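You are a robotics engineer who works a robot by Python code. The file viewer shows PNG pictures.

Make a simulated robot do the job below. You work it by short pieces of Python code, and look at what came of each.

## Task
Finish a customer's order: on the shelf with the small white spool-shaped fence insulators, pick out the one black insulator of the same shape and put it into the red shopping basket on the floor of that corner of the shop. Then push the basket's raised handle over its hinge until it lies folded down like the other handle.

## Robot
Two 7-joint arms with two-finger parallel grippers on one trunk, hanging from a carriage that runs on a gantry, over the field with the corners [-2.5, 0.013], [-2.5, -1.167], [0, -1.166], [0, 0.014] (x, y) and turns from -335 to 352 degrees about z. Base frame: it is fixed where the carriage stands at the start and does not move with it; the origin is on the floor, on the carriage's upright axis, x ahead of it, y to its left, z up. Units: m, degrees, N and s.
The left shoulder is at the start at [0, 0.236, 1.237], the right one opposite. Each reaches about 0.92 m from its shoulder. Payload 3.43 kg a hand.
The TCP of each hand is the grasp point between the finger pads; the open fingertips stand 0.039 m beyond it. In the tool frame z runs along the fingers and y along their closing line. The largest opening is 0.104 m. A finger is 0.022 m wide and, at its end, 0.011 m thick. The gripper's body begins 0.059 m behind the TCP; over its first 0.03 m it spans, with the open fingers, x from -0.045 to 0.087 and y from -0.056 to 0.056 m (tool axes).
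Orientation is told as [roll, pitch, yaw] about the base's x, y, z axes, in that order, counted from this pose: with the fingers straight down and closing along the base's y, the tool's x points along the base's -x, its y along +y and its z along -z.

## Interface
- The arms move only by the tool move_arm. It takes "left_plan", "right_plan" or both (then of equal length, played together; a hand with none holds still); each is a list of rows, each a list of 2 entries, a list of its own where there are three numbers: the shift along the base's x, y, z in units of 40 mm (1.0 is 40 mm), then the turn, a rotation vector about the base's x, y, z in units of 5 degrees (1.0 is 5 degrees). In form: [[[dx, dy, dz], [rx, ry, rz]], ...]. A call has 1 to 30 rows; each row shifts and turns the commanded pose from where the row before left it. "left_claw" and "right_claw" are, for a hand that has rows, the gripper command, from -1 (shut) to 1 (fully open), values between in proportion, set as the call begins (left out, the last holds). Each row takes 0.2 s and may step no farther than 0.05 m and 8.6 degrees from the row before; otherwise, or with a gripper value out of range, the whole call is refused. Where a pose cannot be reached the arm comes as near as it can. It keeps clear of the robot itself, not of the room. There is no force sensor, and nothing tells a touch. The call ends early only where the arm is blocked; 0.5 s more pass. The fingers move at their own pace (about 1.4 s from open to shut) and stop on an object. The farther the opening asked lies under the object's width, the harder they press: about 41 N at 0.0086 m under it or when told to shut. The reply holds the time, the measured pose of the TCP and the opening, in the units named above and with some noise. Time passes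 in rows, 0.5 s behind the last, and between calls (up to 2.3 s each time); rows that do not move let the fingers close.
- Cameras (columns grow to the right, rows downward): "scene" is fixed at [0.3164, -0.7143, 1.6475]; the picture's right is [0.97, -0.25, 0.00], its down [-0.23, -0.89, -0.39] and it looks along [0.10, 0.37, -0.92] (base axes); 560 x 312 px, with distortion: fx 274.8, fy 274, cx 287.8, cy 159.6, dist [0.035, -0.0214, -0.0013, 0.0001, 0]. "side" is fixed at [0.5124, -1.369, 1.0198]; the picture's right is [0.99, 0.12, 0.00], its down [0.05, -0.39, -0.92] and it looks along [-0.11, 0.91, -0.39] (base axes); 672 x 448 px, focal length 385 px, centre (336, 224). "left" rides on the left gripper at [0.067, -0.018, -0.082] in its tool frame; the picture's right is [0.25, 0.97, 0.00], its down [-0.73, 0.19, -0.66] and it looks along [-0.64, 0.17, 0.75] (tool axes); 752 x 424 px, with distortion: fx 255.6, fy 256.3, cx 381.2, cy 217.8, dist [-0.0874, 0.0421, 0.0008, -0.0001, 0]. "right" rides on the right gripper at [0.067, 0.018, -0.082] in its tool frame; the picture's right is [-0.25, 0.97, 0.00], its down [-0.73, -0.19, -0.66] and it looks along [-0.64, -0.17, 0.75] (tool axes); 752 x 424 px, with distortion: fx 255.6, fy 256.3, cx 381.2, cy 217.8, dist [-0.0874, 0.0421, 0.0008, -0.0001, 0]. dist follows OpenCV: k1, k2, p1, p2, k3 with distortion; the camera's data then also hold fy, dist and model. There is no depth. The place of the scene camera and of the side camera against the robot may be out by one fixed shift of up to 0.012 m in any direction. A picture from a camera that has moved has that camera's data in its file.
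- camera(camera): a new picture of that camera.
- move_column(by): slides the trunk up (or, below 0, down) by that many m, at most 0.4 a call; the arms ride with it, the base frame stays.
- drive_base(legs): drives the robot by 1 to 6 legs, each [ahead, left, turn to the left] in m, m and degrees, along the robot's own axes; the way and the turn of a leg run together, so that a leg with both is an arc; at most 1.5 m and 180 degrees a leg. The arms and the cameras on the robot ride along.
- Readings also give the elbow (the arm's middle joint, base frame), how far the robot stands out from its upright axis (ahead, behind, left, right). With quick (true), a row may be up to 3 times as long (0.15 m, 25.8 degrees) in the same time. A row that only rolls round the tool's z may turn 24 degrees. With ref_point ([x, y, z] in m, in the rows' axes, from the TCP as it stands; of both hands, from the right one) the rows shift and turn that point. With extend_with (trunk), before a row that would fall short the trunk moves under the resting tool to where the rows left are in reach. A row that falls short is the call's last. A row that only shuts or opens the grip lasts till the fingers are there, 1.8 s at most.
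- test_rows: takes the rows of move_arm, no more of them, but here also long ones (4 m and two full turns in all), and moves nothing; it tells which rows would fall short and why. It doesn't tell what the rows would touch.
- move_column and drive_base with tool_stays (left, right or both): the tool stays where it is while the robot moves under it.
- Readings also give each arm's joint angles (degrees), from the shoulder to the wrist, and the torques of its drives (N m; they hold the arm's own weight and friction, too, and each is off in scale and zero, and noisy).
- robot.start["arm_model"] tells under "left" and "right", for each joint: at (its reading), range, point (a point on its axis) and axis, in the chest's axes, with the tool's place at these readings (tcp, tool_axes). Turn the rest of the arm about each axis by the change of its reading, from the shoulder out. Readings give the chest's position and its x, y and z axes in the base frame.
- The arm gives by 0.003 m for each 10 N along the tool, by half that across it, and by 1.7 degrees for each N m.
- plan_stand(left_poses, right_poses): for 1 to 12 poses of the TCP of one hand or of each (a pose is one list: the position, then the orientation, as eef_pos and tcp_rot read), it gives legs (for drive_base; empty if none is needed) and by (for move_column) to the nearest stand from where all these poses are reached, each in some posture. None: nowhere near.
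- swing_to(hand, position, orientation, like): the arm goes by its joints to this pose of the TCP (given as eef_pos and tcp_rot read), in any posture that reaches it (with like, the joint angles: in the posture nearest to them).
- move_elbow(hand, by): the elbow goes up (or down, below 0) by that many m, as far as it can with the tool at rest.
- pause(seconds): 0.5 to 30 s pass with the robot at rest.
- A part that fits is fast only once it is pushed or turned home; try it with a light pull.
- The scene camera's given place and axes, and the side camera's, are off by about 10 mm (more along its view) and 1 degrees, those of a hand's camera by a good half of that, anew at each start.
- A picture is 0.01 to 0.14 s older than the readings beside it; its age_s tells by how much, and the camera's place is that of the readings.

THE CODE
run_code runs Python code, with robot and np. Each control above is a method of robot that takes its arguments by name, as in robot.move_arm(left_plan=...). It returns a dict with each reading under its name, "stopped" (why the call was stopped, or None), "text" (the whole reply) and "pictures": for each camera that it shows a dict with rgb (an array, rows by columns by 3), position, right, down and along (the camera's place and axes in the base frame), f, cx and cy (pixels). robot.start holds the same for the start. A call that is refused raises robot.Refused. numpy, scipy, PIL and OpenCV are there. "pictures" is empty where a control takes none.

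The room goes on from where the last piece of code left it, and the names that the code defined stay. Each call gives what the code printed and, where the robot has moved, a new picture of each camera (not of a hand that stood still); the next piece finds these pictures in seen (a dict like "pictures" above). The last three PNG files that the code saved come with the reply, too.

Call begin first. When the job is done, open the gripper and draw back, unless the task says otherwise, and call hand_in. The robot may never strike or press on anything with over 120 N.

Request:
begin()

```text
The code runs in /workdir/runs/start0.
time: 0.0
left_eef_pos: [0.3296, -0.0204, 0.9571]
left_tcp_rot: [0.0, -0.1, 0.1]
left_gripper_width: 0.1039
left_joint angles: [-38.0, -37.8, 95.1, 56.3, 61.8, -150.1, 99.8]
left_joint torques: [-0.91, 10.75, 17.25, 9.21, 0.03, 0.0, 0.09]
left_elbow: [0.0447, 0.2017, 1.0536]
right_eef_pos: [0.3451, -0.498, 0.9921]
right_tcp_rot: [0.0, 0.1, 0.0]
right_gripper_width: 0.1039
right_joint angles: [37.3, -29.3, 94.5, 52.8, 105.8, 163.9, 68.5]
right_joint torques: [-1.36, 13.62, 18.37, 11.71, 0.13, -0.01, 0.08]
right_elbow: [0.0687, -0.2879, 1.0631]
trunk travel left (down, up): [-0.251, 0.389]
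robot x, y, heading: [-0.0014, -0.0012, -0.1]
stands out: [0.405, 0.168, 0.383, 0.565]
chest position: [0.0002, -0.0005, 1.2372]
chest axes: [[1.0, 0.0, 0.0], [0.0, 1.0, 0.0], [0.0, 0.0, 1.0]]
at 0 s; pictures: scene, right, left, side
```

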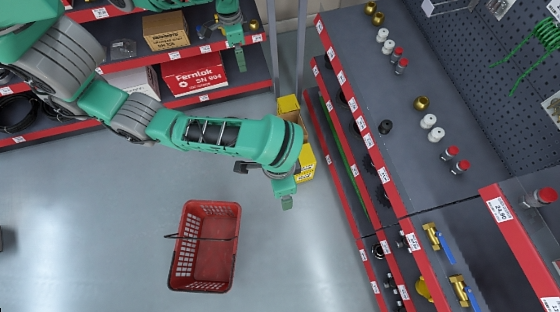

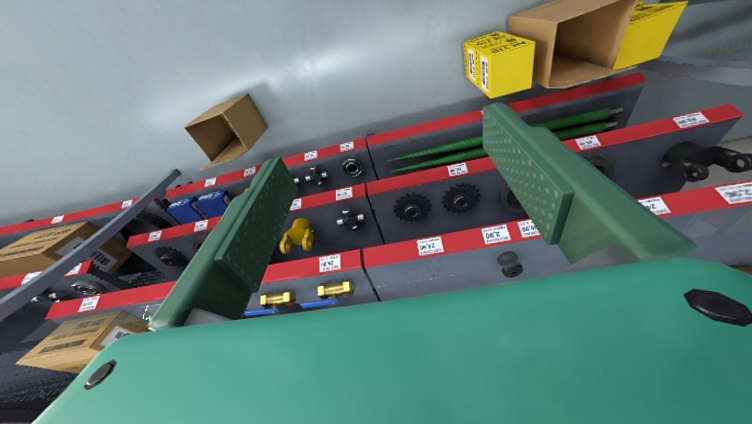

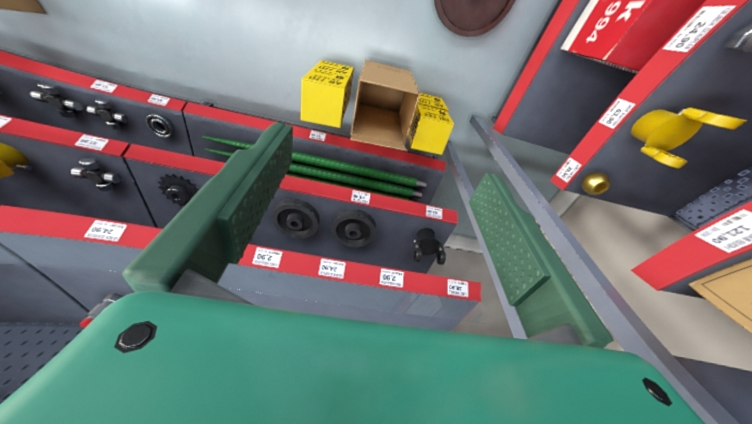

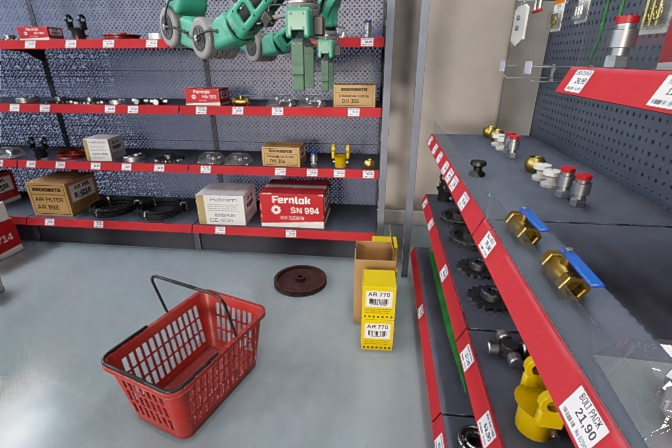

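```python
import cv2, json
from PIL import Image
s=robot.start
for k,v in s.items():
    if k not in('pictures','text'): print(k,v)
for k,p in s['pictures'].items():
    print(k,{a:b for a,b in p.items() if a!='rgb'})
def crop(p,box,sc,name):
    im=Image.fromarray(p['rgb']).crop(box)
    im=im.resize((im.width*sc,im.height*sc),Image.BICUBIC); im.save(name)
crop(s['pictures']['scene'],(300,0,560,220),4,'a.png')
crop(s['pictures']['side'],(400,90,672,280),4,'b.png')
crop(s['pictures']['side'],(70,250,300,448),4,'c.png')
```

```text
stopped None
time 0.0
left_eef_pos [0.3296, -0.0204, 0.9571]
left_tcp_rot [0.0, -0.1, 0.1]
left_gripper_width 0.1039
left_joint angles [-38.0, -37.8, 95.1, 56.3, 61.8, -150.1, 99.8]
left_joint torques [-0.91, 10.75, 17.25, 9.21, 0.03, 0.0, 0.09]
left_elbow [0.0447, 0.2017, 1.0536]
right_eef_pos [0.3451, -0.498, 0.9921]
right_tcp_rot [0.0, 0.1, 0.0]
right_gripper_width 0.1039
right_joint angles [37.3, -29.3, 94.5, 52.8, 105.8, 163.9, 68.5]
right_joint torques [-1.36, 13.62, 18.37, 11.71, 0.13, -0.01, 0.08]
right_elbow [0.0687, -0.2879, 1.0631]
trunk travel left (down, up) [-0.251, 0.389]
robot x, y, heading [-0.0014, -0.0012, -0.1]
stands out [0.405, 0.168, 0.383, 0.565]
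chest position [0.0002, -0.0005, 1.2372]
chest axes [[1.0, 0.0, 0.0], [0.0, 1.0, 0.0], [0.0, 0.0, 1.0]]
arm_model {'left': {'at': [-38.0, -37.76, 95.11, 56.25, 61.83, -150.07, 99.84], 'range': [[-107.0, 107.0], [-66.0, 124.0], [-26.0, 95.0], [2.0, 147.0], [-164.0, 164.0], [-164.0, 164.0], [-172.0, 172.0]], 'point': [[0.0, 0.2359, 0.1028], [0.0, 0.2359, 0.0], [-0.078, 0.2969, -0.1278], [0.0452, 0.2006, -0.1835], [0.1441, 0.1233, -0.1696], [0.329, -0.0211, -0.0671], [0.3291, -0.0211, -0.1371]], 'axis': [[0.0, 0.0, 1.0], [-0.6157, -0.788, 0.0], [-0.6157, -0.788, 0.0], [-0.6157, -0.788, 0.0], [-0.7221, 0.5642, -0.4004], [-0.8537, 0.1483, 0.4992], [-0.0011, -0.0001, 1.0]], 'slides': [False, False, False, False, False, False, False], 'tcp': [0.3292, -0.0211, -0.2815], 'tool_axes': [[-1.0, 0.0004, -0.0011], [0.0004, 1.0, 0.0001], [0.0011, 0.0001, -1.0]]}, 'right': {'at': [37.33, -29.29, 94.55, 52.8, 105.84, 163.86, 68.51], 'range': [[-107.0, 107.0], [-66.0, 124.0], [-26.0, 95.0], [2.0, 147.0], [-164.0, 164.0], [-164.0, 164.0], [-172.0, 172.0]], 'point': [[0.0, -0.2359, 0.1028], [0.0, -0.2359, 0.0], [-0.0629, -0.1879, -0.141], [0.0664, -0.2865, -0.1746], [0.165, -0.3617, -0.151], [0.3447, -0.4987, -0.0305], [0.3447, -0.4987, -0.1005]], 'axis': [[0.0, 0.0, -1.0], [-0.6063, -0.7952, 0.0], [-0.6063, -0.7952, 0.0], [-0.6063, -0.7952, 0.0], [0.7017, -0.535, 0.4705], [0.806, -0.3173, -0.4998], [0.0005, 0.0, -1.0]], 'slides': [False, False, False, False, False, False, False], 'tcp': [0.3448, -0.4987, -0.245], 'tool_axes': [[-1.0, 0.0001, -0.0005], [0.0001, 1.0, 0.0], [0.0005, 0.0, -1.0]]}}
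scene {'position': array([ 0.3164, -0.7143,  1.6475]), 'right': array([ 0.9681, -0.2505,  0.    ]), 'down': array([-0.2311, -0.8932, -0.3856]), 'along': array([ 0.0966,  0.3733, -0.9227]), 'f': 274.8, 'cx': 287.8, 'cy': 159.6, 'fy': 274.0, 'dist': array([ 0.035 , -0.0214, -0.0013,  0.0001,  0.    ]), 'model': 'radial', 'age_s': 0.031}
right {'position': array([ 0.2786, -0.4805,  1.0733]), 'right': array([ 0.2532,  0.9675, -0.0011]), 'down': array([ 0.7298, -0.1902,  0.6566]), 'along': array([ 0.635 , -0.167 , -0.7542]), 'f': 255.6, 'cx': 381.2, 'cy': 217.8, 'fy': 256.3, 'dist': array([-0.0874,  0.0421,  0.0008, -0.0001,  0.    ]), 'model': 'radial', 'age_s': 0.04}
left {'position': array([ 0.262 , -0.0387,  1.0375]), 'right': array([-2.539e-01,  9.672e-01,  4.000e-04]), 'down': array([0.7281, 0.1908, 0.6585]), 'along': array([ 0.6368,  0.1675, -0.7526]), 'f': 255.6, 'cx': 381.2, 'cy': 217.8, 'fy': 256.3, 'dist': array([-0.0874,  0.0421,  0.0008, -0.0001,  0.    ]), 'model': 'radial', 'age_s': 0.054}
side {'position': array([ 0.5124, -1.369 ,  1.0198]), 'right': array([0.9926, 0.1213, 0.    ]), 'down': array([ 0.0477, -0.3908, -0.9193]), 'along': array([-0.1115,  0.9125, -0.3937]), 'f': 384.7, 'cx': 336.0, 'cy': 224.0, 'age_s': 0.039}
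at 0 s; pictures: a.png, b.png, c.png
```

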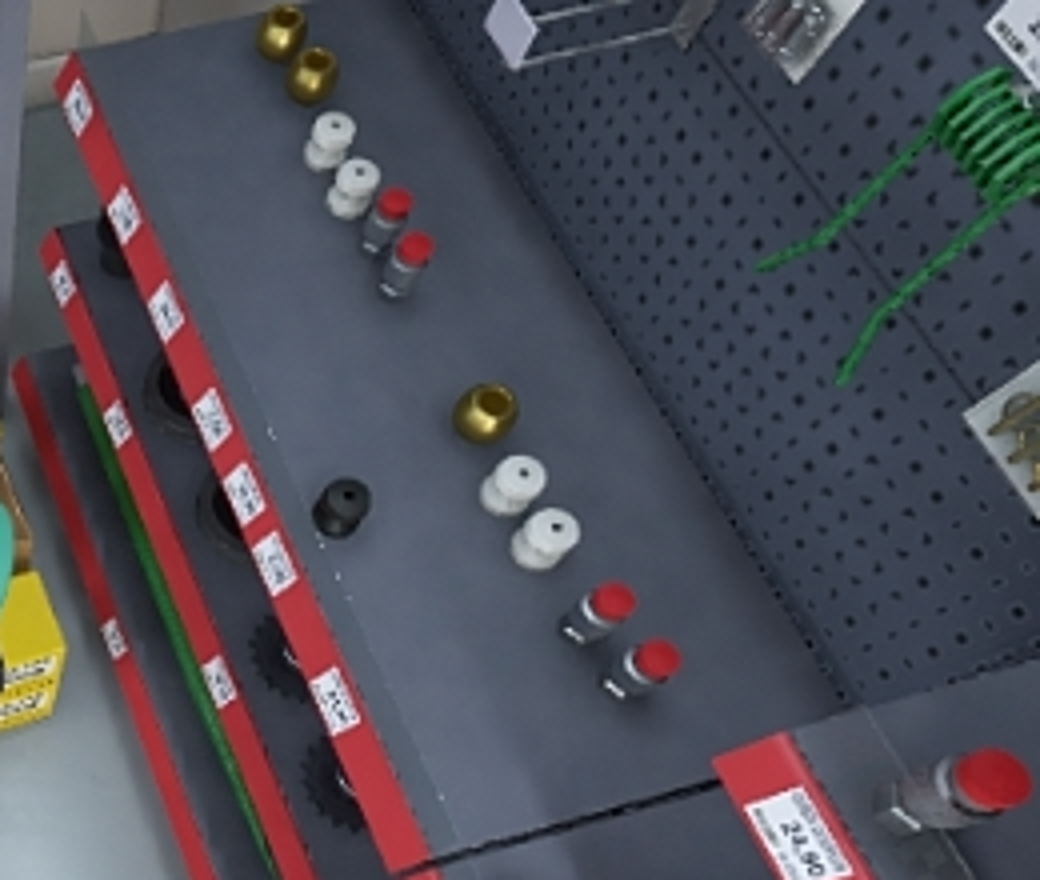

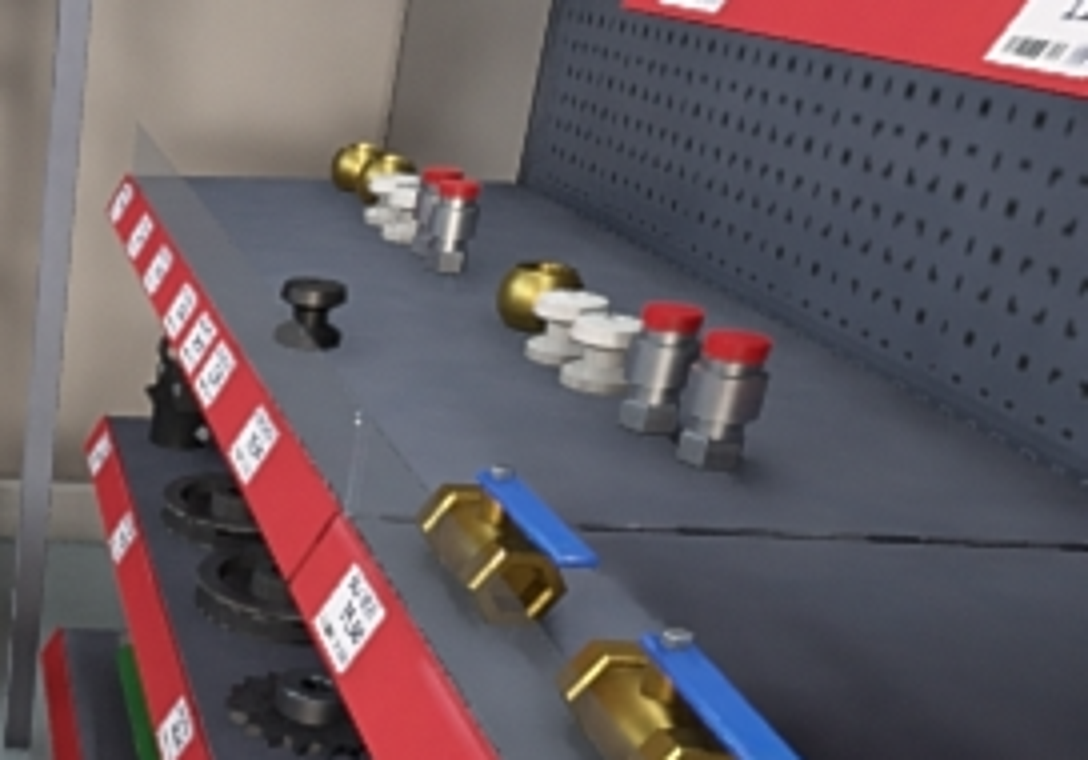

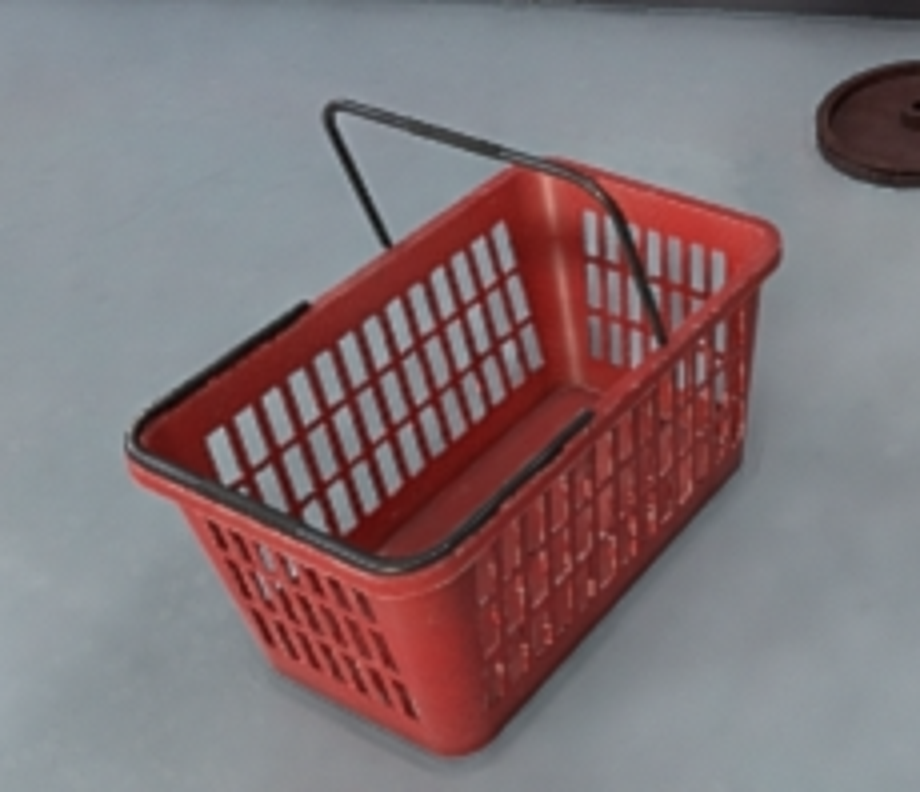

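```python
from scipy.spatial.transform import Rotation as R
from scipy.optimize import least_squares
np.set_printoptions(precision=4,suppress=True)
def K(p): return np.array([[p['f'],0,p['cx']],[0,p.get('fy',p['f']),p['cy']],[0,0,1.]])
def D(p): return np.array(p.get('dist',np.zeros(5)),float)
def ray(p,u,v):
    x,y=cv2.undistortPointsIter(np.array([[[u,v]]],float),K(p),D(p),None,None,(3,100,1e-9))[0,0]
    d=x*np.array(p['right'])+y*np.array(p['down'])+np.array(p['along'])
    return np.array(p['position']),d/np.linalg.norm(d)
def proj(p,X):
    X=np.atleast_2d(X)-np.array(p['position'])
    c=np.c_[X@p['right'],X@p['down'],X@p['along']]
    return cv2.projectPoints(c,np.zeros(3),np.zeros(3),K(p),D(p))[0][:,0]
def tri(*obs):
    A=np.zeros((3,3));b=np.zeros(3);rs=[]
    for p,u,v in obs:
        o,d=ray(p,u,v);M=np.eye(3)-np.outer(d,d);A+=M;b+=M@o;rs.append((o,M))
    X=np.linalg.solve(A,b)
    return X,[round(float(np.linalg.norm(M@(X-o))),4) for o,M in rs]
def onz(p,u,v,z):
    o,d=ray(p,u,v);return o+d*(z-o[2])/d[2]
P0=s['pictures'];sc=P0['scene'];sd=P0['side'];rr=P0['right']
def c4(x,y,ox,oy,k=4): return ox+(x+.5)/k-.5, oy+(y+.5)/k-.5
print('black top',tri((sc,*c4(348,495,300,0)),(sd,*c4(314,286,400,90))))
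print('black top3',tri((sc,*c4(348,495,300,0)),(sd,*c4(314,286,400,90)),(rr,512,270)))
print('white1 top',tri((sc,*c4(523,474,300,0)),(sd,*c4(572,300,400,90))))
print('white2 top',tri((sc,*c4(555,527,300,0)),(sd,*c4(607,325,400,90))))
print('red1',tri((sc,*c4(613,600,300,0)),(sd,*c4(673,311,400,90))))
print('shelf far corner',tri((sc,*c4(76,54,300,0)),(sd,*c4(130,176,400,90))))
print('shelf near corner',tri((sc,*c4(428,860,300,0)),(sd,*c4(342,514,400,90))))
crop(sc,(150,185,260,305),8,'a.png')
crop(rr,(440,200,600,310),6,'b.png')
```

```text
black top (array([ 0.7786, -0.313 ,  0.7726]), [0.0112, 0.0112])
black top3 (array([ 0.7758, -0.3147,  0.7615]), [0.0192, 0.01, 0.0197])
white1 top (array([ 0.9371, -0.3326,  0.774 ]), [0.0121, 0.0121])
white2 top (array([ 0.9391, -0.3894,  0.7735]), [0.0134, 0.0134])
red1 (array([ 0.9339, -0.4757,  0.8041]), [0.0116, 0.0116])
shelf far corner (array([0.7245, 0.3259, 0.7312]), [0.0073, 0.0073])
shelf near corner (array([ 0.73  , -0.6341,  0.735 ]), [0.011, 0.011])
at 0 s; pictures: a.png, b.png
```

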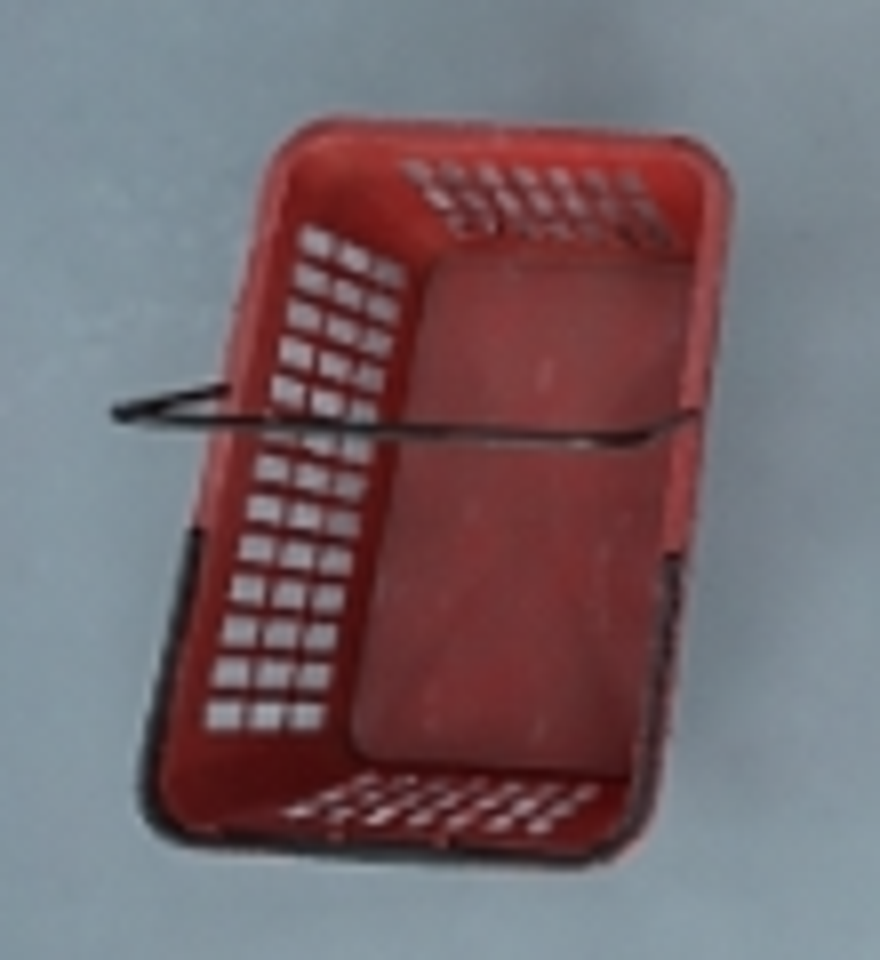

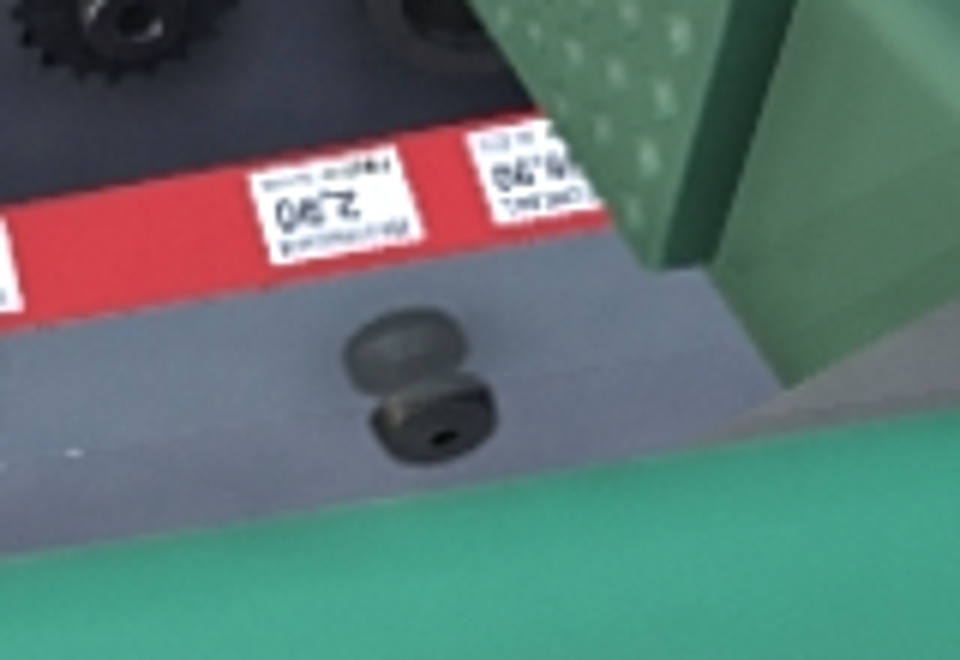

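```python
for n,a,b in [('hingeL',(228,388),(390,245)),('hingeR',(697,412),(665,345)),('topL',(115,412),(332,105)),('topR',(635,440),(592,185)),('oL',(196,530),(306,305)),('oR',(675,556),(588,414)),('cornerFR',(722,155),(775,235)),('cornerFL',(290,135),(545,160)),('cornerNL',(152,828),(132,450)),('cornerNR',(622,852),(410,575))]:
    print(n,tri((sc,*c4(*a,150,185,8)),(sd,*c4(*b,70,250,4))))
print(robot.plan_stand.__doc__)
for pose in ([0.78,-0.313,0.76,0,0,0],[0.78,-0.313,0.76,0,-30,0],[0.78,-0.313,0.76,0,-45,0]):
    print(pose, robot.plan_stand(right_poses=[pose])['text'])
    print(pose, robot.plan_stand(left_poses=[pose])['text'])
```

```text
hingeL (array([-0.158 , -0.3995,  0.2643]), [0.0035, 0.0035])
hingeR (array([ 0.1112, -0.4867,  0.2615]), [0.0074, 0.0074])
topL (array([-0.1643, -0.4297,  0.4135]), [0.0004, 0.0004])
topR (array([ 0.0954, -0.522 ,  0.4251]), [0.0124, 0.0124])
oL (array([-0.1848, -0.4772,  0.2619]), [0.003, 0.003])
oR (array([ 0.0845, -0.5657,  0.2631]), [0.007, 0.007])
cornerFR (array([ 0.1515, -0.3322,  0.2544]), [0.0105, 0.0105])
cornerFL (array([-0.1037, -0.2438,  0.2499]), [0.0019, 0.0019])
cornerNL (array([-0.223 , -0.6314,  0.2556]), [0.0, 0.0])
cornerNR (array([ 0.0299, -0.7138,  0.2619]), [0.0048, 0.0048])
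None
[0.78, -0.313, 0.76, 0, 0, 0] legs: [[0.0, -0.15, 0.0], [0.0, 0.0, 60.0]]
by: -0.2
[0.78, -0.313, 0.76, 0, 0, 0] legs: [[0.0, -0.15, 0.0], [0.0, 0.0, -90.0]]
by: -0.2
[0.78, -0.313, 0.76, 0, -30, 0] legs: [[0.0, 0.0, 30.0]]
by: -0.2
[0.78, -0.313, 0.76, 0, -30, 0] legs: [[0.0, -0.15, 0.0], [0.0, 0.0, -60.0]]
by: -0.2
[0.78, -0.313, 0.76, 0, -45, 0] legs: [[0.0, 0.0, 30.0]]
by: -0.1
[0.78, -0.313, 0.76, 0, -45, 0] legs: [[0.0, -0.075, 0.0], [0.0, 0.0, -60.0]]
by: -0.2
at 0 s; pictures: scene, side
```

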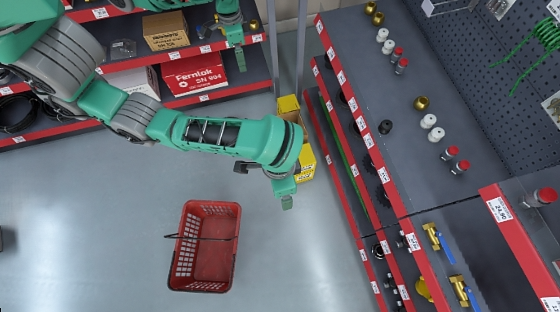

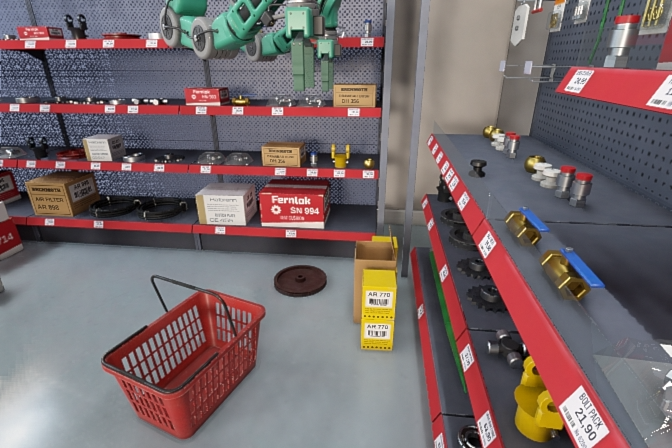

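```python
lf=P0['left']
print('upper shelf corner',tri((sc,*c4(783,735,300,0)),(sd,571,68)))
print('hook label',tri((sc,*c4(510,30,300,0)),(sd,528,68)), tri((sc,*c4(510,30,300,0)),(sd,503,68)))
print('pole foot',onz(sd,404,277,0),onz(lf,474,119,0))
print('left shelf low corner',tri((sd,377,232),(sc,272,80)))
print('left shelf 2 corner',tri((sd,379,170),(sc,264,33)),tri((sd,379,170),(lf,563,189)))
print('left shelf 3 corner',tri((sd,381,107),(lf,655,289)))
print('guard top near corner',tri((sd,*c4(358,415,400,90)),(sc,*c4(458,848,300,0))))
print('yellow box top',tri((sd,379,277),(lf,328,107)))
AM=s['arm_model']
def fk(hand,q,chest=np.zeros(3),C=np.eye(3)):
    m=AM[hand];T=np.eye(4);pts=[]
    for i in range(7):
        p=np.array(m['point'][i]);a=np.array(m['axis'][i]);a=a/np.linalg.norm(a)
        pts.append(T[:3,:3]@p+T[:3,3])
        Ri=R.from_rotvec(a*np.radians(q[i]-m['at'][i])).as_matrix()
        Ti=np.eye(4);Ti[:3,:3]=Ri;Ti[:3,3]=p-Ri@p;T=T@Ti
    tcp=T[:3,:3]@np.array(m['tcp'])+T[:3,3]
    Rt=T[:3,:3]@np.array(m['tool_axes']).T
    return C@tcp+chest,C@Rt,np.array([C@p+chest for p in pts])
R0=np.diag([-1.,1,-1])
def rpy2R(r): return R.from_euler('xyz',r,degrees=True).as_matrix()@R0
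def R2rpy(M): return R.from_matrix(M@R0.T).as_euler('xyz',degrees=True)
def ik(hand,pos,rpy,chest,head,q0):
    C=R.from_euler('z',head,degrees=True).as_matrix();Rt=rpy2R(rpy);rg=np.array(AM[hand]['range'])
    def f(q):
        p,M,_=fk(hand,q,np.array(chest),C)
        return np.r_[(p-pos)*100,R.from_matrix(M@Rt.T).as_rotvec()*30,(q-q0)*0.0005]
    r=least_squares(f,np.clip(q0,rg[:,0]+.1,rg[:,1]-.1),bounds=(rg[:,0],rg[:,1]))
    return r.x,np.linalg.norm(r.fun[:3])/100,np.degrees(np.linalg.norm(r.fun[3:6])/30)
qR=np.array(s['right_joint angles'])
for head,y,z in[(60,-.15,1.04),(60,-.15,1.14),(45,-.15,1.04),(75,-.25,1.1),(90,-.3,1.1),(60,-.2,1.1),(30,-.1,1.1)]:
    for zz in (0.773,0.9):
        q,e,ea=ik('right',np.array([.778,-.313,zz]),[0,0,0],[0,y,z],head,qR)
        print(head,y,z,zz,q.round(0),round(e,4),round(ea,2),fk('right',q,np.array([0,y,z]),R.from_euler('z',head,degrees=True).as_matrix())[2][3])
```

```text
upper shelf corner (array([ 0.8278, -0.6387,  1.0146]), [0.0139, 0.0139])
hook label (array([ 0.9469, -0.0464,  1.0004]), [0.0095, 0.0095]) (array([ 0.8899, -0.0768,  1.0178]), [0.0384, 0.0384])
pole foot [0.6506 0.3558 0.    ] [0.5234 0.4241 0.    ]
left shelf low corner (array([0.5054, 0.4293, 0.2111]), [0.0023, 0.0023])
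left shelf 2 corner (array([0.4981, 0.5085, 0.5131]), [0.0004, 0.0004]) (array([0.496 , 0.5077, 0.5118]), [0.003, 0.003])
left shelf 3 corner (array([0.4923, 0.489 , 0.8136]), [0.0042, 0.0042])
guard top near corner (array([ 0.7305, -0.6355,  0.7876]), [0.0121, 0.0121])
yellow box top (array([ 0.5252, -0.1277,  0.2812]), [0.0046, 0.0046])
60 -0.15 1.04 0.773 [ 64.  18.  54.  42. 118. 150. 114.] 0.0 0.0 [ 0.419  -0.2848  0.8712]
60 -0.15 1.04 0.9 [ 64.  28.  75.  15. 106. 164. 101.] 0.0 0.0 [ 0.4291 -0.2856  0.9703]
60 -0.15 1.14 0.773 [ 64.  14.  49.  40. 134. 128. 129.] 0.0 0.0 [ 0.4033 -0.2836  0.9425]
60 -0.15 1.14 0.9 [ 64.  20.  55.  41. 112. 157. 107.] 0.0 0.0 [ 0.4247 -0.2852  0.9817]
45 -0.15 1.04 0.773 [ 45.  29.  45.  36. 124. 143. 124.] 0.0 0.0 [ 0.412  -0.3153  0.891 ]
45 -0.15 1.04 0.9 [ 45.  40.  56.  22. 106. 164. 106.] 0.0 0.0 [ 0.4281 -0.3152  0.9703]
75 -0.25 1.1 0.773 [ 75.   7.  56.  46. 126. 140. 126.] 0.0 0.0 [ 0.4099 -0.3117  0.8996]
75 -0.25 1.1 0.9 [ 75.  13.  74.  31. 106. 164. 105.] 0.0 0.0 [ 0.4281 -0.3117  0.9703]
90 -0.3 1.1 0.773 [ 91.   5.  57.  47. 125. 141. 124.] 0.0 0.0 [ 0.4107 -0.3042  0.8965]
90 -0.3 1.1 0.9 [ 91.  10.  77.  31. 106. 164. 104.] 0.0 0.0 [ 0.4282 -0.3046  0.9703]
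60 -0.2 1.1 0.773 [ 60.  14.  51.  42. 128. 137. 129.] 0.0 0.0 [ 0.4074 -0.3162  0.9106]
60 -0.2 1.1 0.9 [ 60.  21.  63.  34. 106. 164. 106.] 0.0 0.0 [ 0.4281 -0.316   0.9703]
30 -0.1 1.1 0.773 [ 31.  46.  25.  26. 138. 121. 138.] 0.0 0.0 [ 0.3998 -0.308   0.9726]
30 -0.1 1.1 0.9 [ 31.  53.  30.  28. 124. 143. 123.] 0.0 0.0 [ 0.4119 -0.3081  1.0185]
at 0 s; pictures: none, as the robot has not moved
```

```python
last={}
def show(r,hands=('right',)):
    global last
    last=r
    print('t',r['time'],'stopped',r['stopped'],'base',r['robot x, y, heading'],'chest',r['chest position'])
    for h in hands: print(h,r[h+'_eef_pos'],r[h+'_tcp_rot'],r[h+'_gripper_width'],r[h+'_joint angles'],r[h+'_joint torques'],'elbow',r[h+'_elbow'])
r=robot.drive_base(legs=[[0,-0.2,0],[0,0,45]])
show(r,('left','right'));print(r['text'])
```

```text
t 3.8 stopped None base [0.0015, -0.1999, 45.2] chest [0.0002, -0.1989, 1.2373]
left [0.246, 0.02, 0.9557] [0.0, -0.1, 45.2] 0.1039 [-38.0, -37.8, 95.1, 56.3, 61.8, -150.1, 99.8] [-1.31, 11.53, 17.8, 9.2, 0.0, -0.1, 0.1] elbow [-0.1083, -0.0267, 1.0561]
right [0.5977, -0.3048, 0.9918] [-0.1, -0.1, 45.2] 0.1039 [37.3, -29.3, 94.6, 52.8, 105.8, 163.9, 68.5] [-1.32, 13.75, 17.84, 12.33, 0.21, -0.06, -0.04] elbow [0.2506, -0.3528, 1.0628]
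time: 3.8
left_eef_pos: [0.246, 0.02, 0.9557]
left_tcp_rot: [0.0, -0.1, 45.2]
left_gripper_width: 0.1039
left_joint angles: [-38.0, -37.8, 95.1, 56.3, 61.8, -150.1, 99.8]
left_joint torques: [-1.31, 11.53, 17.8, 9.2, 0.0, -0.1, 0.1]
left_elbow: [-0.1083, -0.0267, 1.0561]
right_eef_pos: [0.5977, -0.3048, 0.9918]
right_tcp_rot: [-0.1, -0.1, 45.2]
right_gripper_width: 0.1039
right_joint angles: [37.3, -29.3, 94.6, 52.8, 105.8, 163.9, 68.5]
right_joint torques: [-1.32, 13.75, 17.84, 12.33, 0.21, -0.06, -0.04]
right_elbow: [0.2506, -0.3528, 1.0628]
trunk travel left (down, up): [-0.251, 0.389]
robot x, y, heading: [0.0015, -0.1999, 45.2]
stands out: [0.405, 0.168, 0.383, 0.565]
chest position: [0.0002, -0.1989, 1.2373]
chest axes: [[0.7042, 0.71, -0.0001], [-0.71, 0.7042, -0.0001], [0.0, 0.0001, 1.0]]
at 4 s; pictures: scene, right, left, side
```

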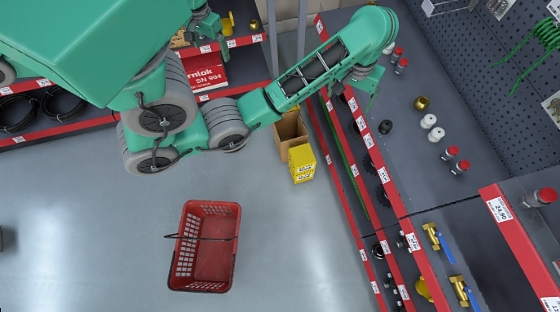

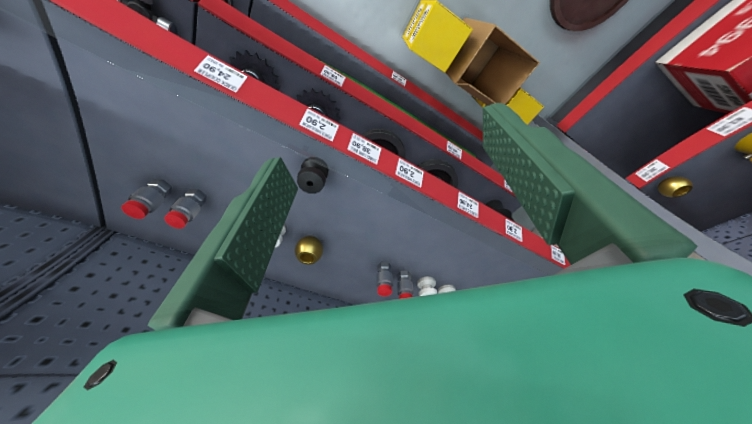

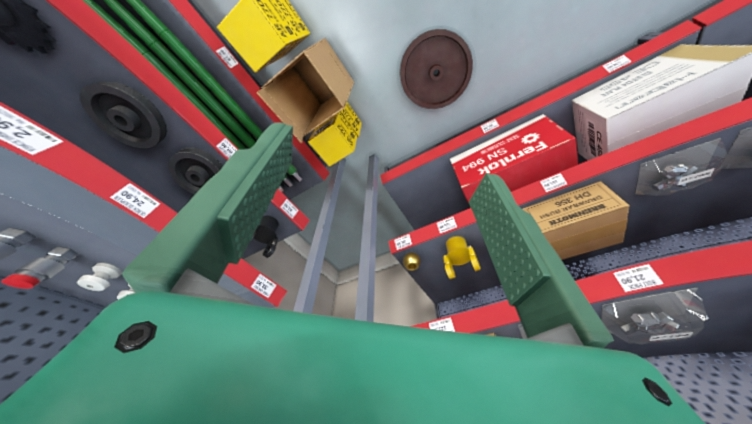

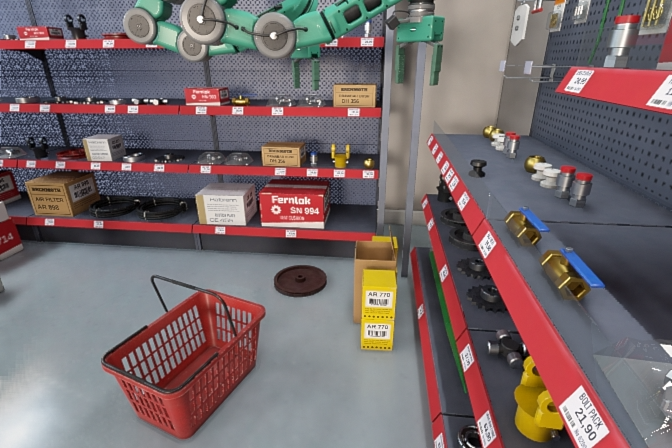

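```python
views=[('start',P0['right']),('v1',seen['right'])]
def rows_to(hand,pos=None,rpy=None,step=0.03,astep=6,cur=None,M=None):
    c=cur or last
    p0=np.array(c[hand+'_eef_pos']);M0=rpy2R(c[hand+'_tcp_rot'])
    dp=np.zeros(3) if pos is None else np.array(pos)-p0
    M1=M if M is not None else (M0 if rpy is None else rpy2R(rpy))
    rv=np.degrees(R.from_matrix(M1@M0.T).as_rotvec())
    n=int(max(1,np.ceil(np.linalg.norm(dp)/step),np.ceil(np.linalg.norm(rv)/astep)))
    return [[(dp/n/0.04).tolist(),(rv/n/5).tolist()] for _ in range(n)]
def go(hand,pos=None,rpy=None,step=0.03,astep=6,claw=None,M=None,test=True,**kw):
    rows=rows_to(hand,pos,rpy,step,astep,M=M)
    assert len(rows)<=30,len(rows)
    a={hand+'_plan':rows}
    if claw is not None: a[hand+'_claw']=claw
    r=robot.move_arm(**a,**kw);show(r,(hand,));return r
def tst(hand,pos=None,rpy=None,step=0.03,astep=6,M=None):
    r=robot.test_rows(**{hand+'_plan':rows_to(hand,pos,rpy,step,astep,M=M)});print(r['text'])
print(tri((P0['right'],*c4(443,437,440,200,6)),(seen['right'],310,183)))
r=robot.move_column(by=-0.10);show(r)
tst('right',[0.68,-0.313,0.89],[0,0,0])
tst('right',[0.778,-0.313,0.775],[0,0,0])
```

```text
(array([ 0.7747, -0.3214,  0.7487]), [0.0036, 0.0036])
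t 5.5 stopped None base [0.0015, -0.1999, 45.3] chest [-0.0001, -0.1991, 1.1416]
right [0.5974, -0.3029, 0.8923] [-0.1, -0.1, 45.3] 0.1039 [37.3, -28.9, 93.2, 53.9, 105.1, 164.6, 67.8] [-1.31, 14.38, 17.79, 12.14, 0.26, -0.15, -0.04] elbow [0.251, -0.3524, 0.9608]
every row is in reach
every row is in reach
at 6 s; pictures: scene, right, left, side
```

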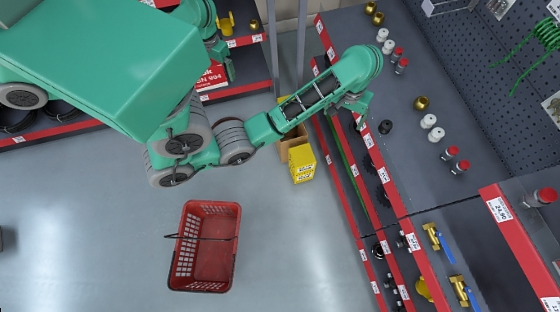

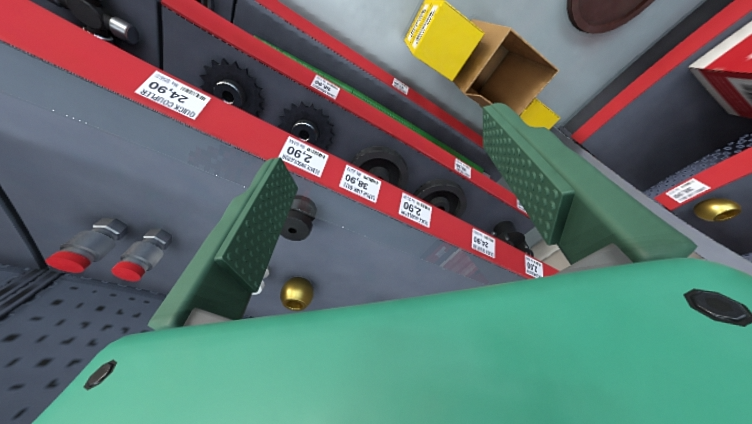

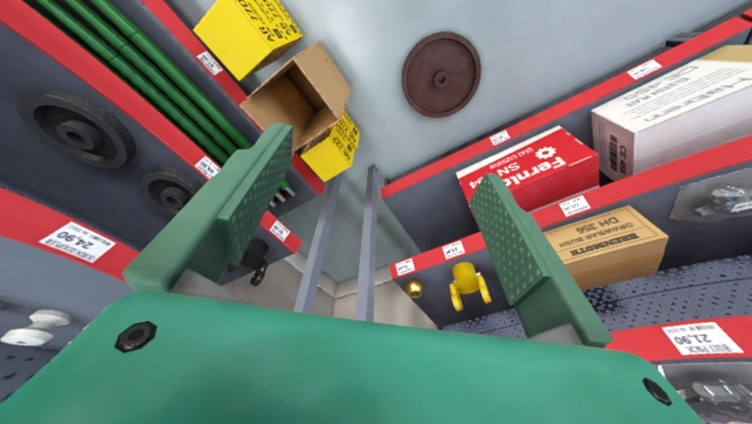

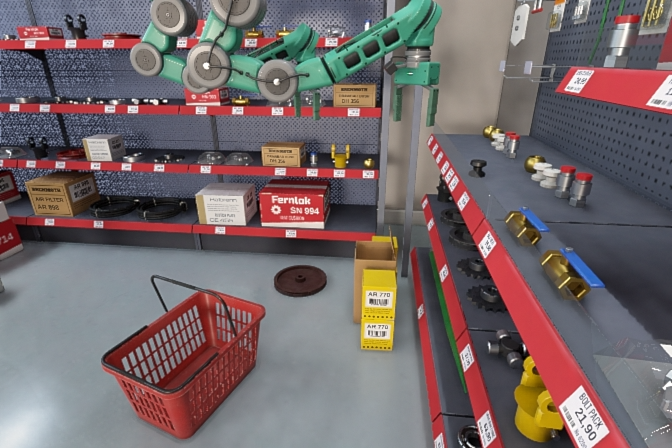

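```python
views.append(('v2',seen['right']))
r=go('right',[0.70,-0.318,0.88],[0,0,0])
p=robot.camera(camera='right')['pictures']['right'];views.append(('v3',p))
crop(p,(300,100,500,280),5,'a.png')
```

```text
t 7.6 stopped None base [0.0016, -0.1999, 45.3] chest [0.0002, -0.1984, 1.146]
right [0.7009, -0.3207, 0.8806] [0.5, 0.3, -0.2] 0.1039 [40.7, 4.1, 69.1, 41.2, 115.8, 153.3, 120.4] [-0.43, 22.26, 18.33, 12.12, 0.14, -0.18, -0.21] elbow [0.3442, -0.3505, 0.9718]
at 8 s; pictures: scene, right, side, a.png
```

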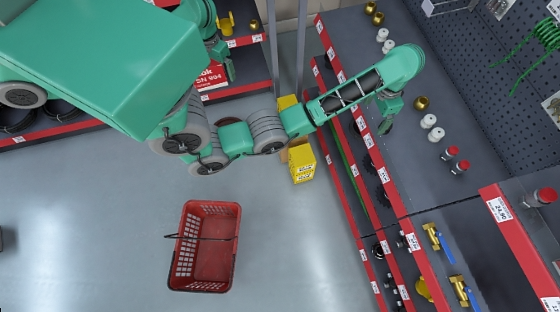

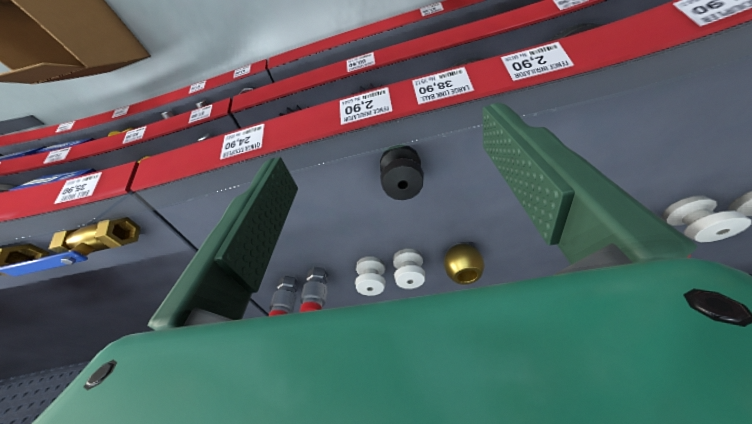

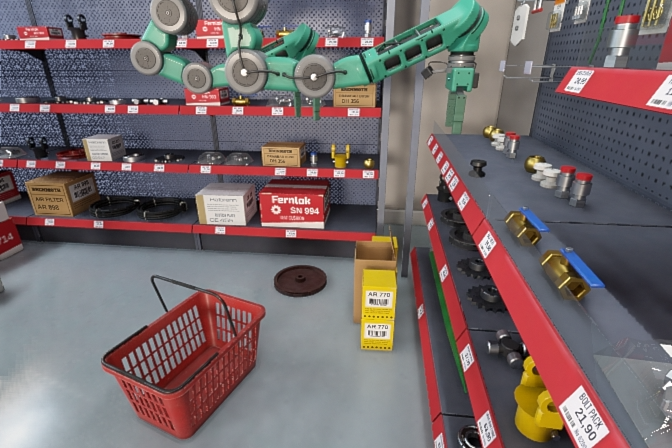

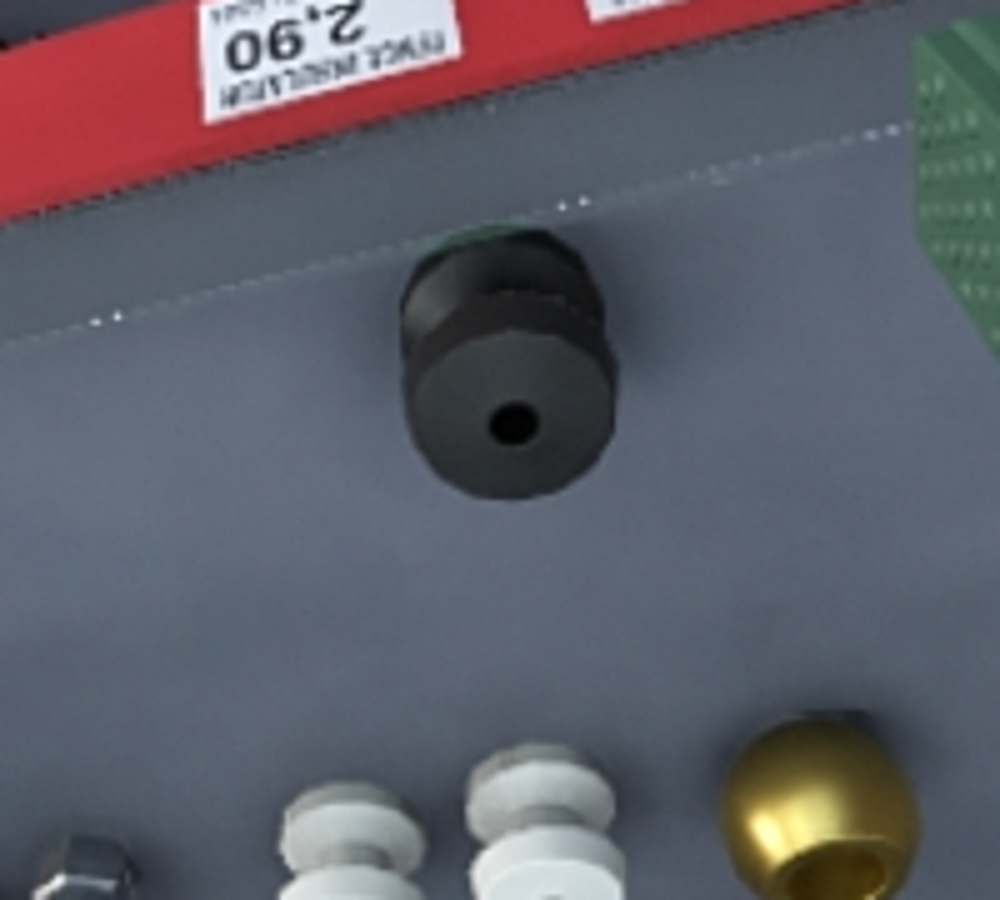

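```python
h3=c4(513,423,300,100,5)
r=go('right',[0.77,-0.318,0.86],[0,0,0])
p=robot.camera(camera='right')['pictures']['right'];views.append(('v4',p))
crop(p,(300,20,500,200),5,'a.png')
```

```text
t 9.4 stopped None base [0.0015, -0.1999, 45.3] chest [0.0, -0.1985, 1.146]
right [0.7705, -0.3188, 0.86] [-0.6, -0.1, 0.1] 0.1039 [40.7, 25.6, 47.1, 36.4, 125.4, 140.2, 130.3] [-1.61, 26.92, 18.01, 12.03, 0.18, -0.12, -0.15] elbow [0.4046, -0.3472, 0.9892]
at 9 s; pictures: scene, right, side, a.png
```

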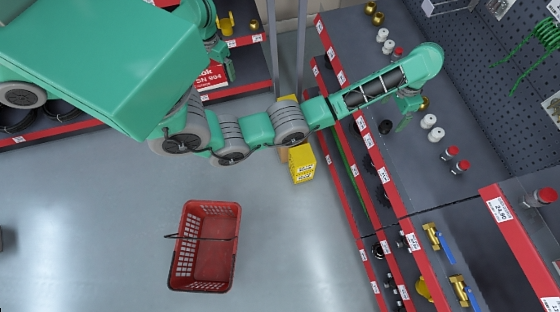

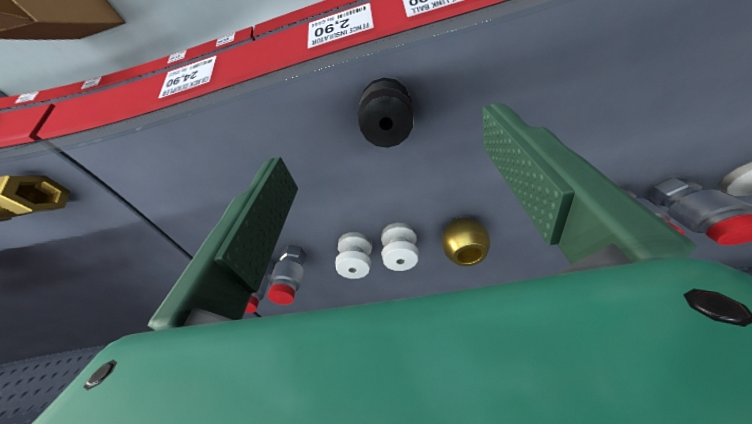

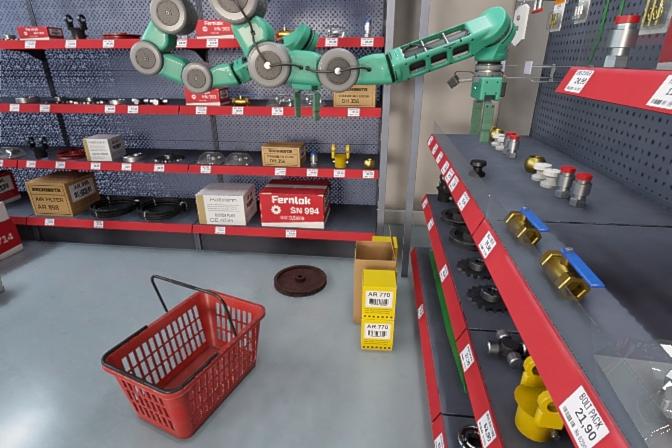

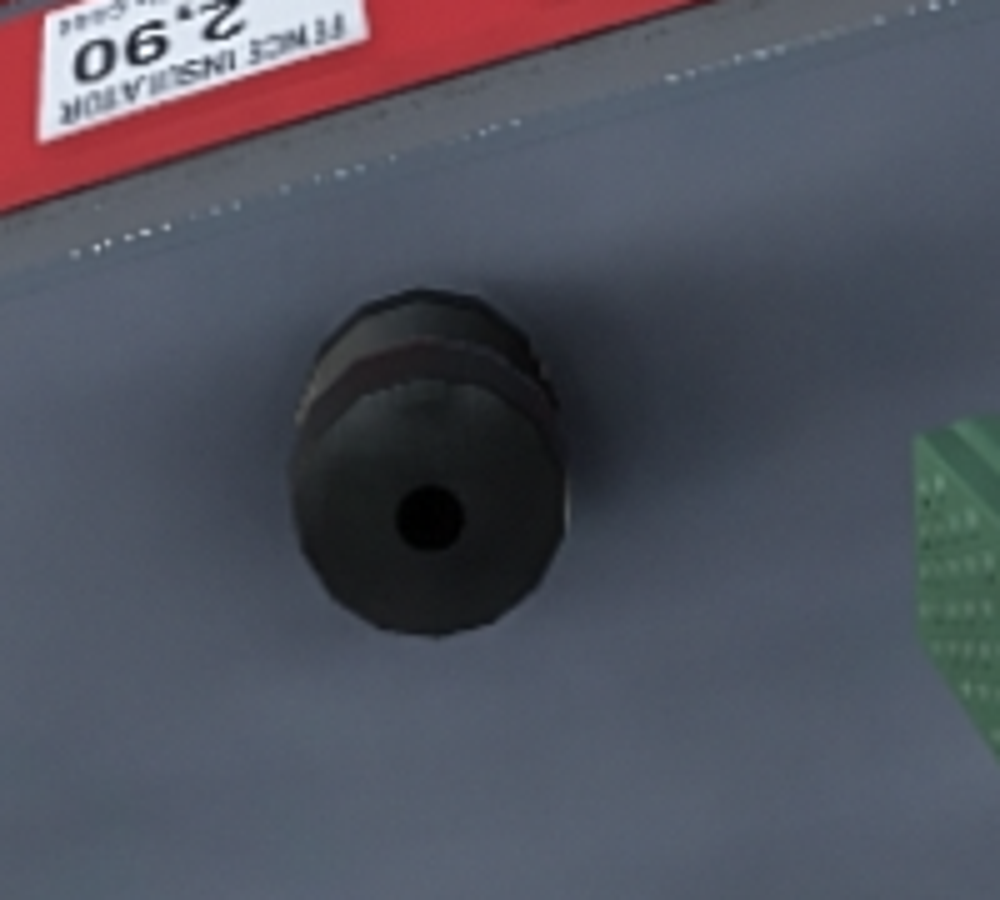

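```python
V=dict(views)
h4=c4(430,518,300,20,5)
print(tri((V['v3'],*h3),(V['v4'],*h4)))
print(tri((V['v3'],*h3),(V['v4'],*h4),(V['v1'],310,183),(V['start'],*c4(443,437,440,200,6))))
X,_=tri((V['v3'],*h3),(V['v4'],*h4))
a=onz(V['v4'],*c4(292,495,300,20,5),X[2]-.003);b=onz(V['v4'],*c4(570,495,300,20,5),X[2]-.003);print('dia',np.linalg.norm(a-b),(a+b)/2)
# white hole
print('white',tri((V['v3'],409.5,281.5),(V['v4'],399.5,261)),tri((V['v3'],370,287.5),(V['v4'],352.5,269.5)))
# fingertips projected
def tool2w(r,h,pts):
    return np.array(r[h+'_eef_pos'])+np.array(pts)@rpy2R(r[h+'_tcp_rot']).T
tp=tool2w(last,'right',[[.011,.052,.039],[-.011,.052,.039],[.011,-.052,.039],[-.011,-.052,.039]])
print(proj(V['v4'],tp))
crop(V['v4'],(200,80,600,280),3,'a.png')
sd2=robot.camera(camera='side')['pictures']['side']
print(proj(sd2,tp),proj(sd2,X))
crop(sd2,(440,90,540,190),9,'b.png')
```

```text
(array([ 0.774 , -0.3169,  0.7489]), [0.0002, 0.0002])
(array([ 0.7761, -0.319 ,  0.7463]), [0.0018, 0.0024, 0.0058, 0.0016])
dia 0.04294176096418659 [ 0.7715 -0.3159  0.7459]
white (array([ 0.9477, -0.3419,  0.7403]), [0.0004, 0.0004]) (array([ 0.9493, -0.4033,  0.7398]), [0.0013, 0.0013])
[[477.1822 125.8096]
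 [478.2129 164.3146]
 [284.7422 172.8603]
 [302.1993 203.2058]]
[[473.9915 138.2276]
 [482.2831 138.3942]
 [482.704  145.5898]
 [491.8425 145.7918]] [[479.5826 168.5256]]
at 9 s; pictures: a.png, b.png
```

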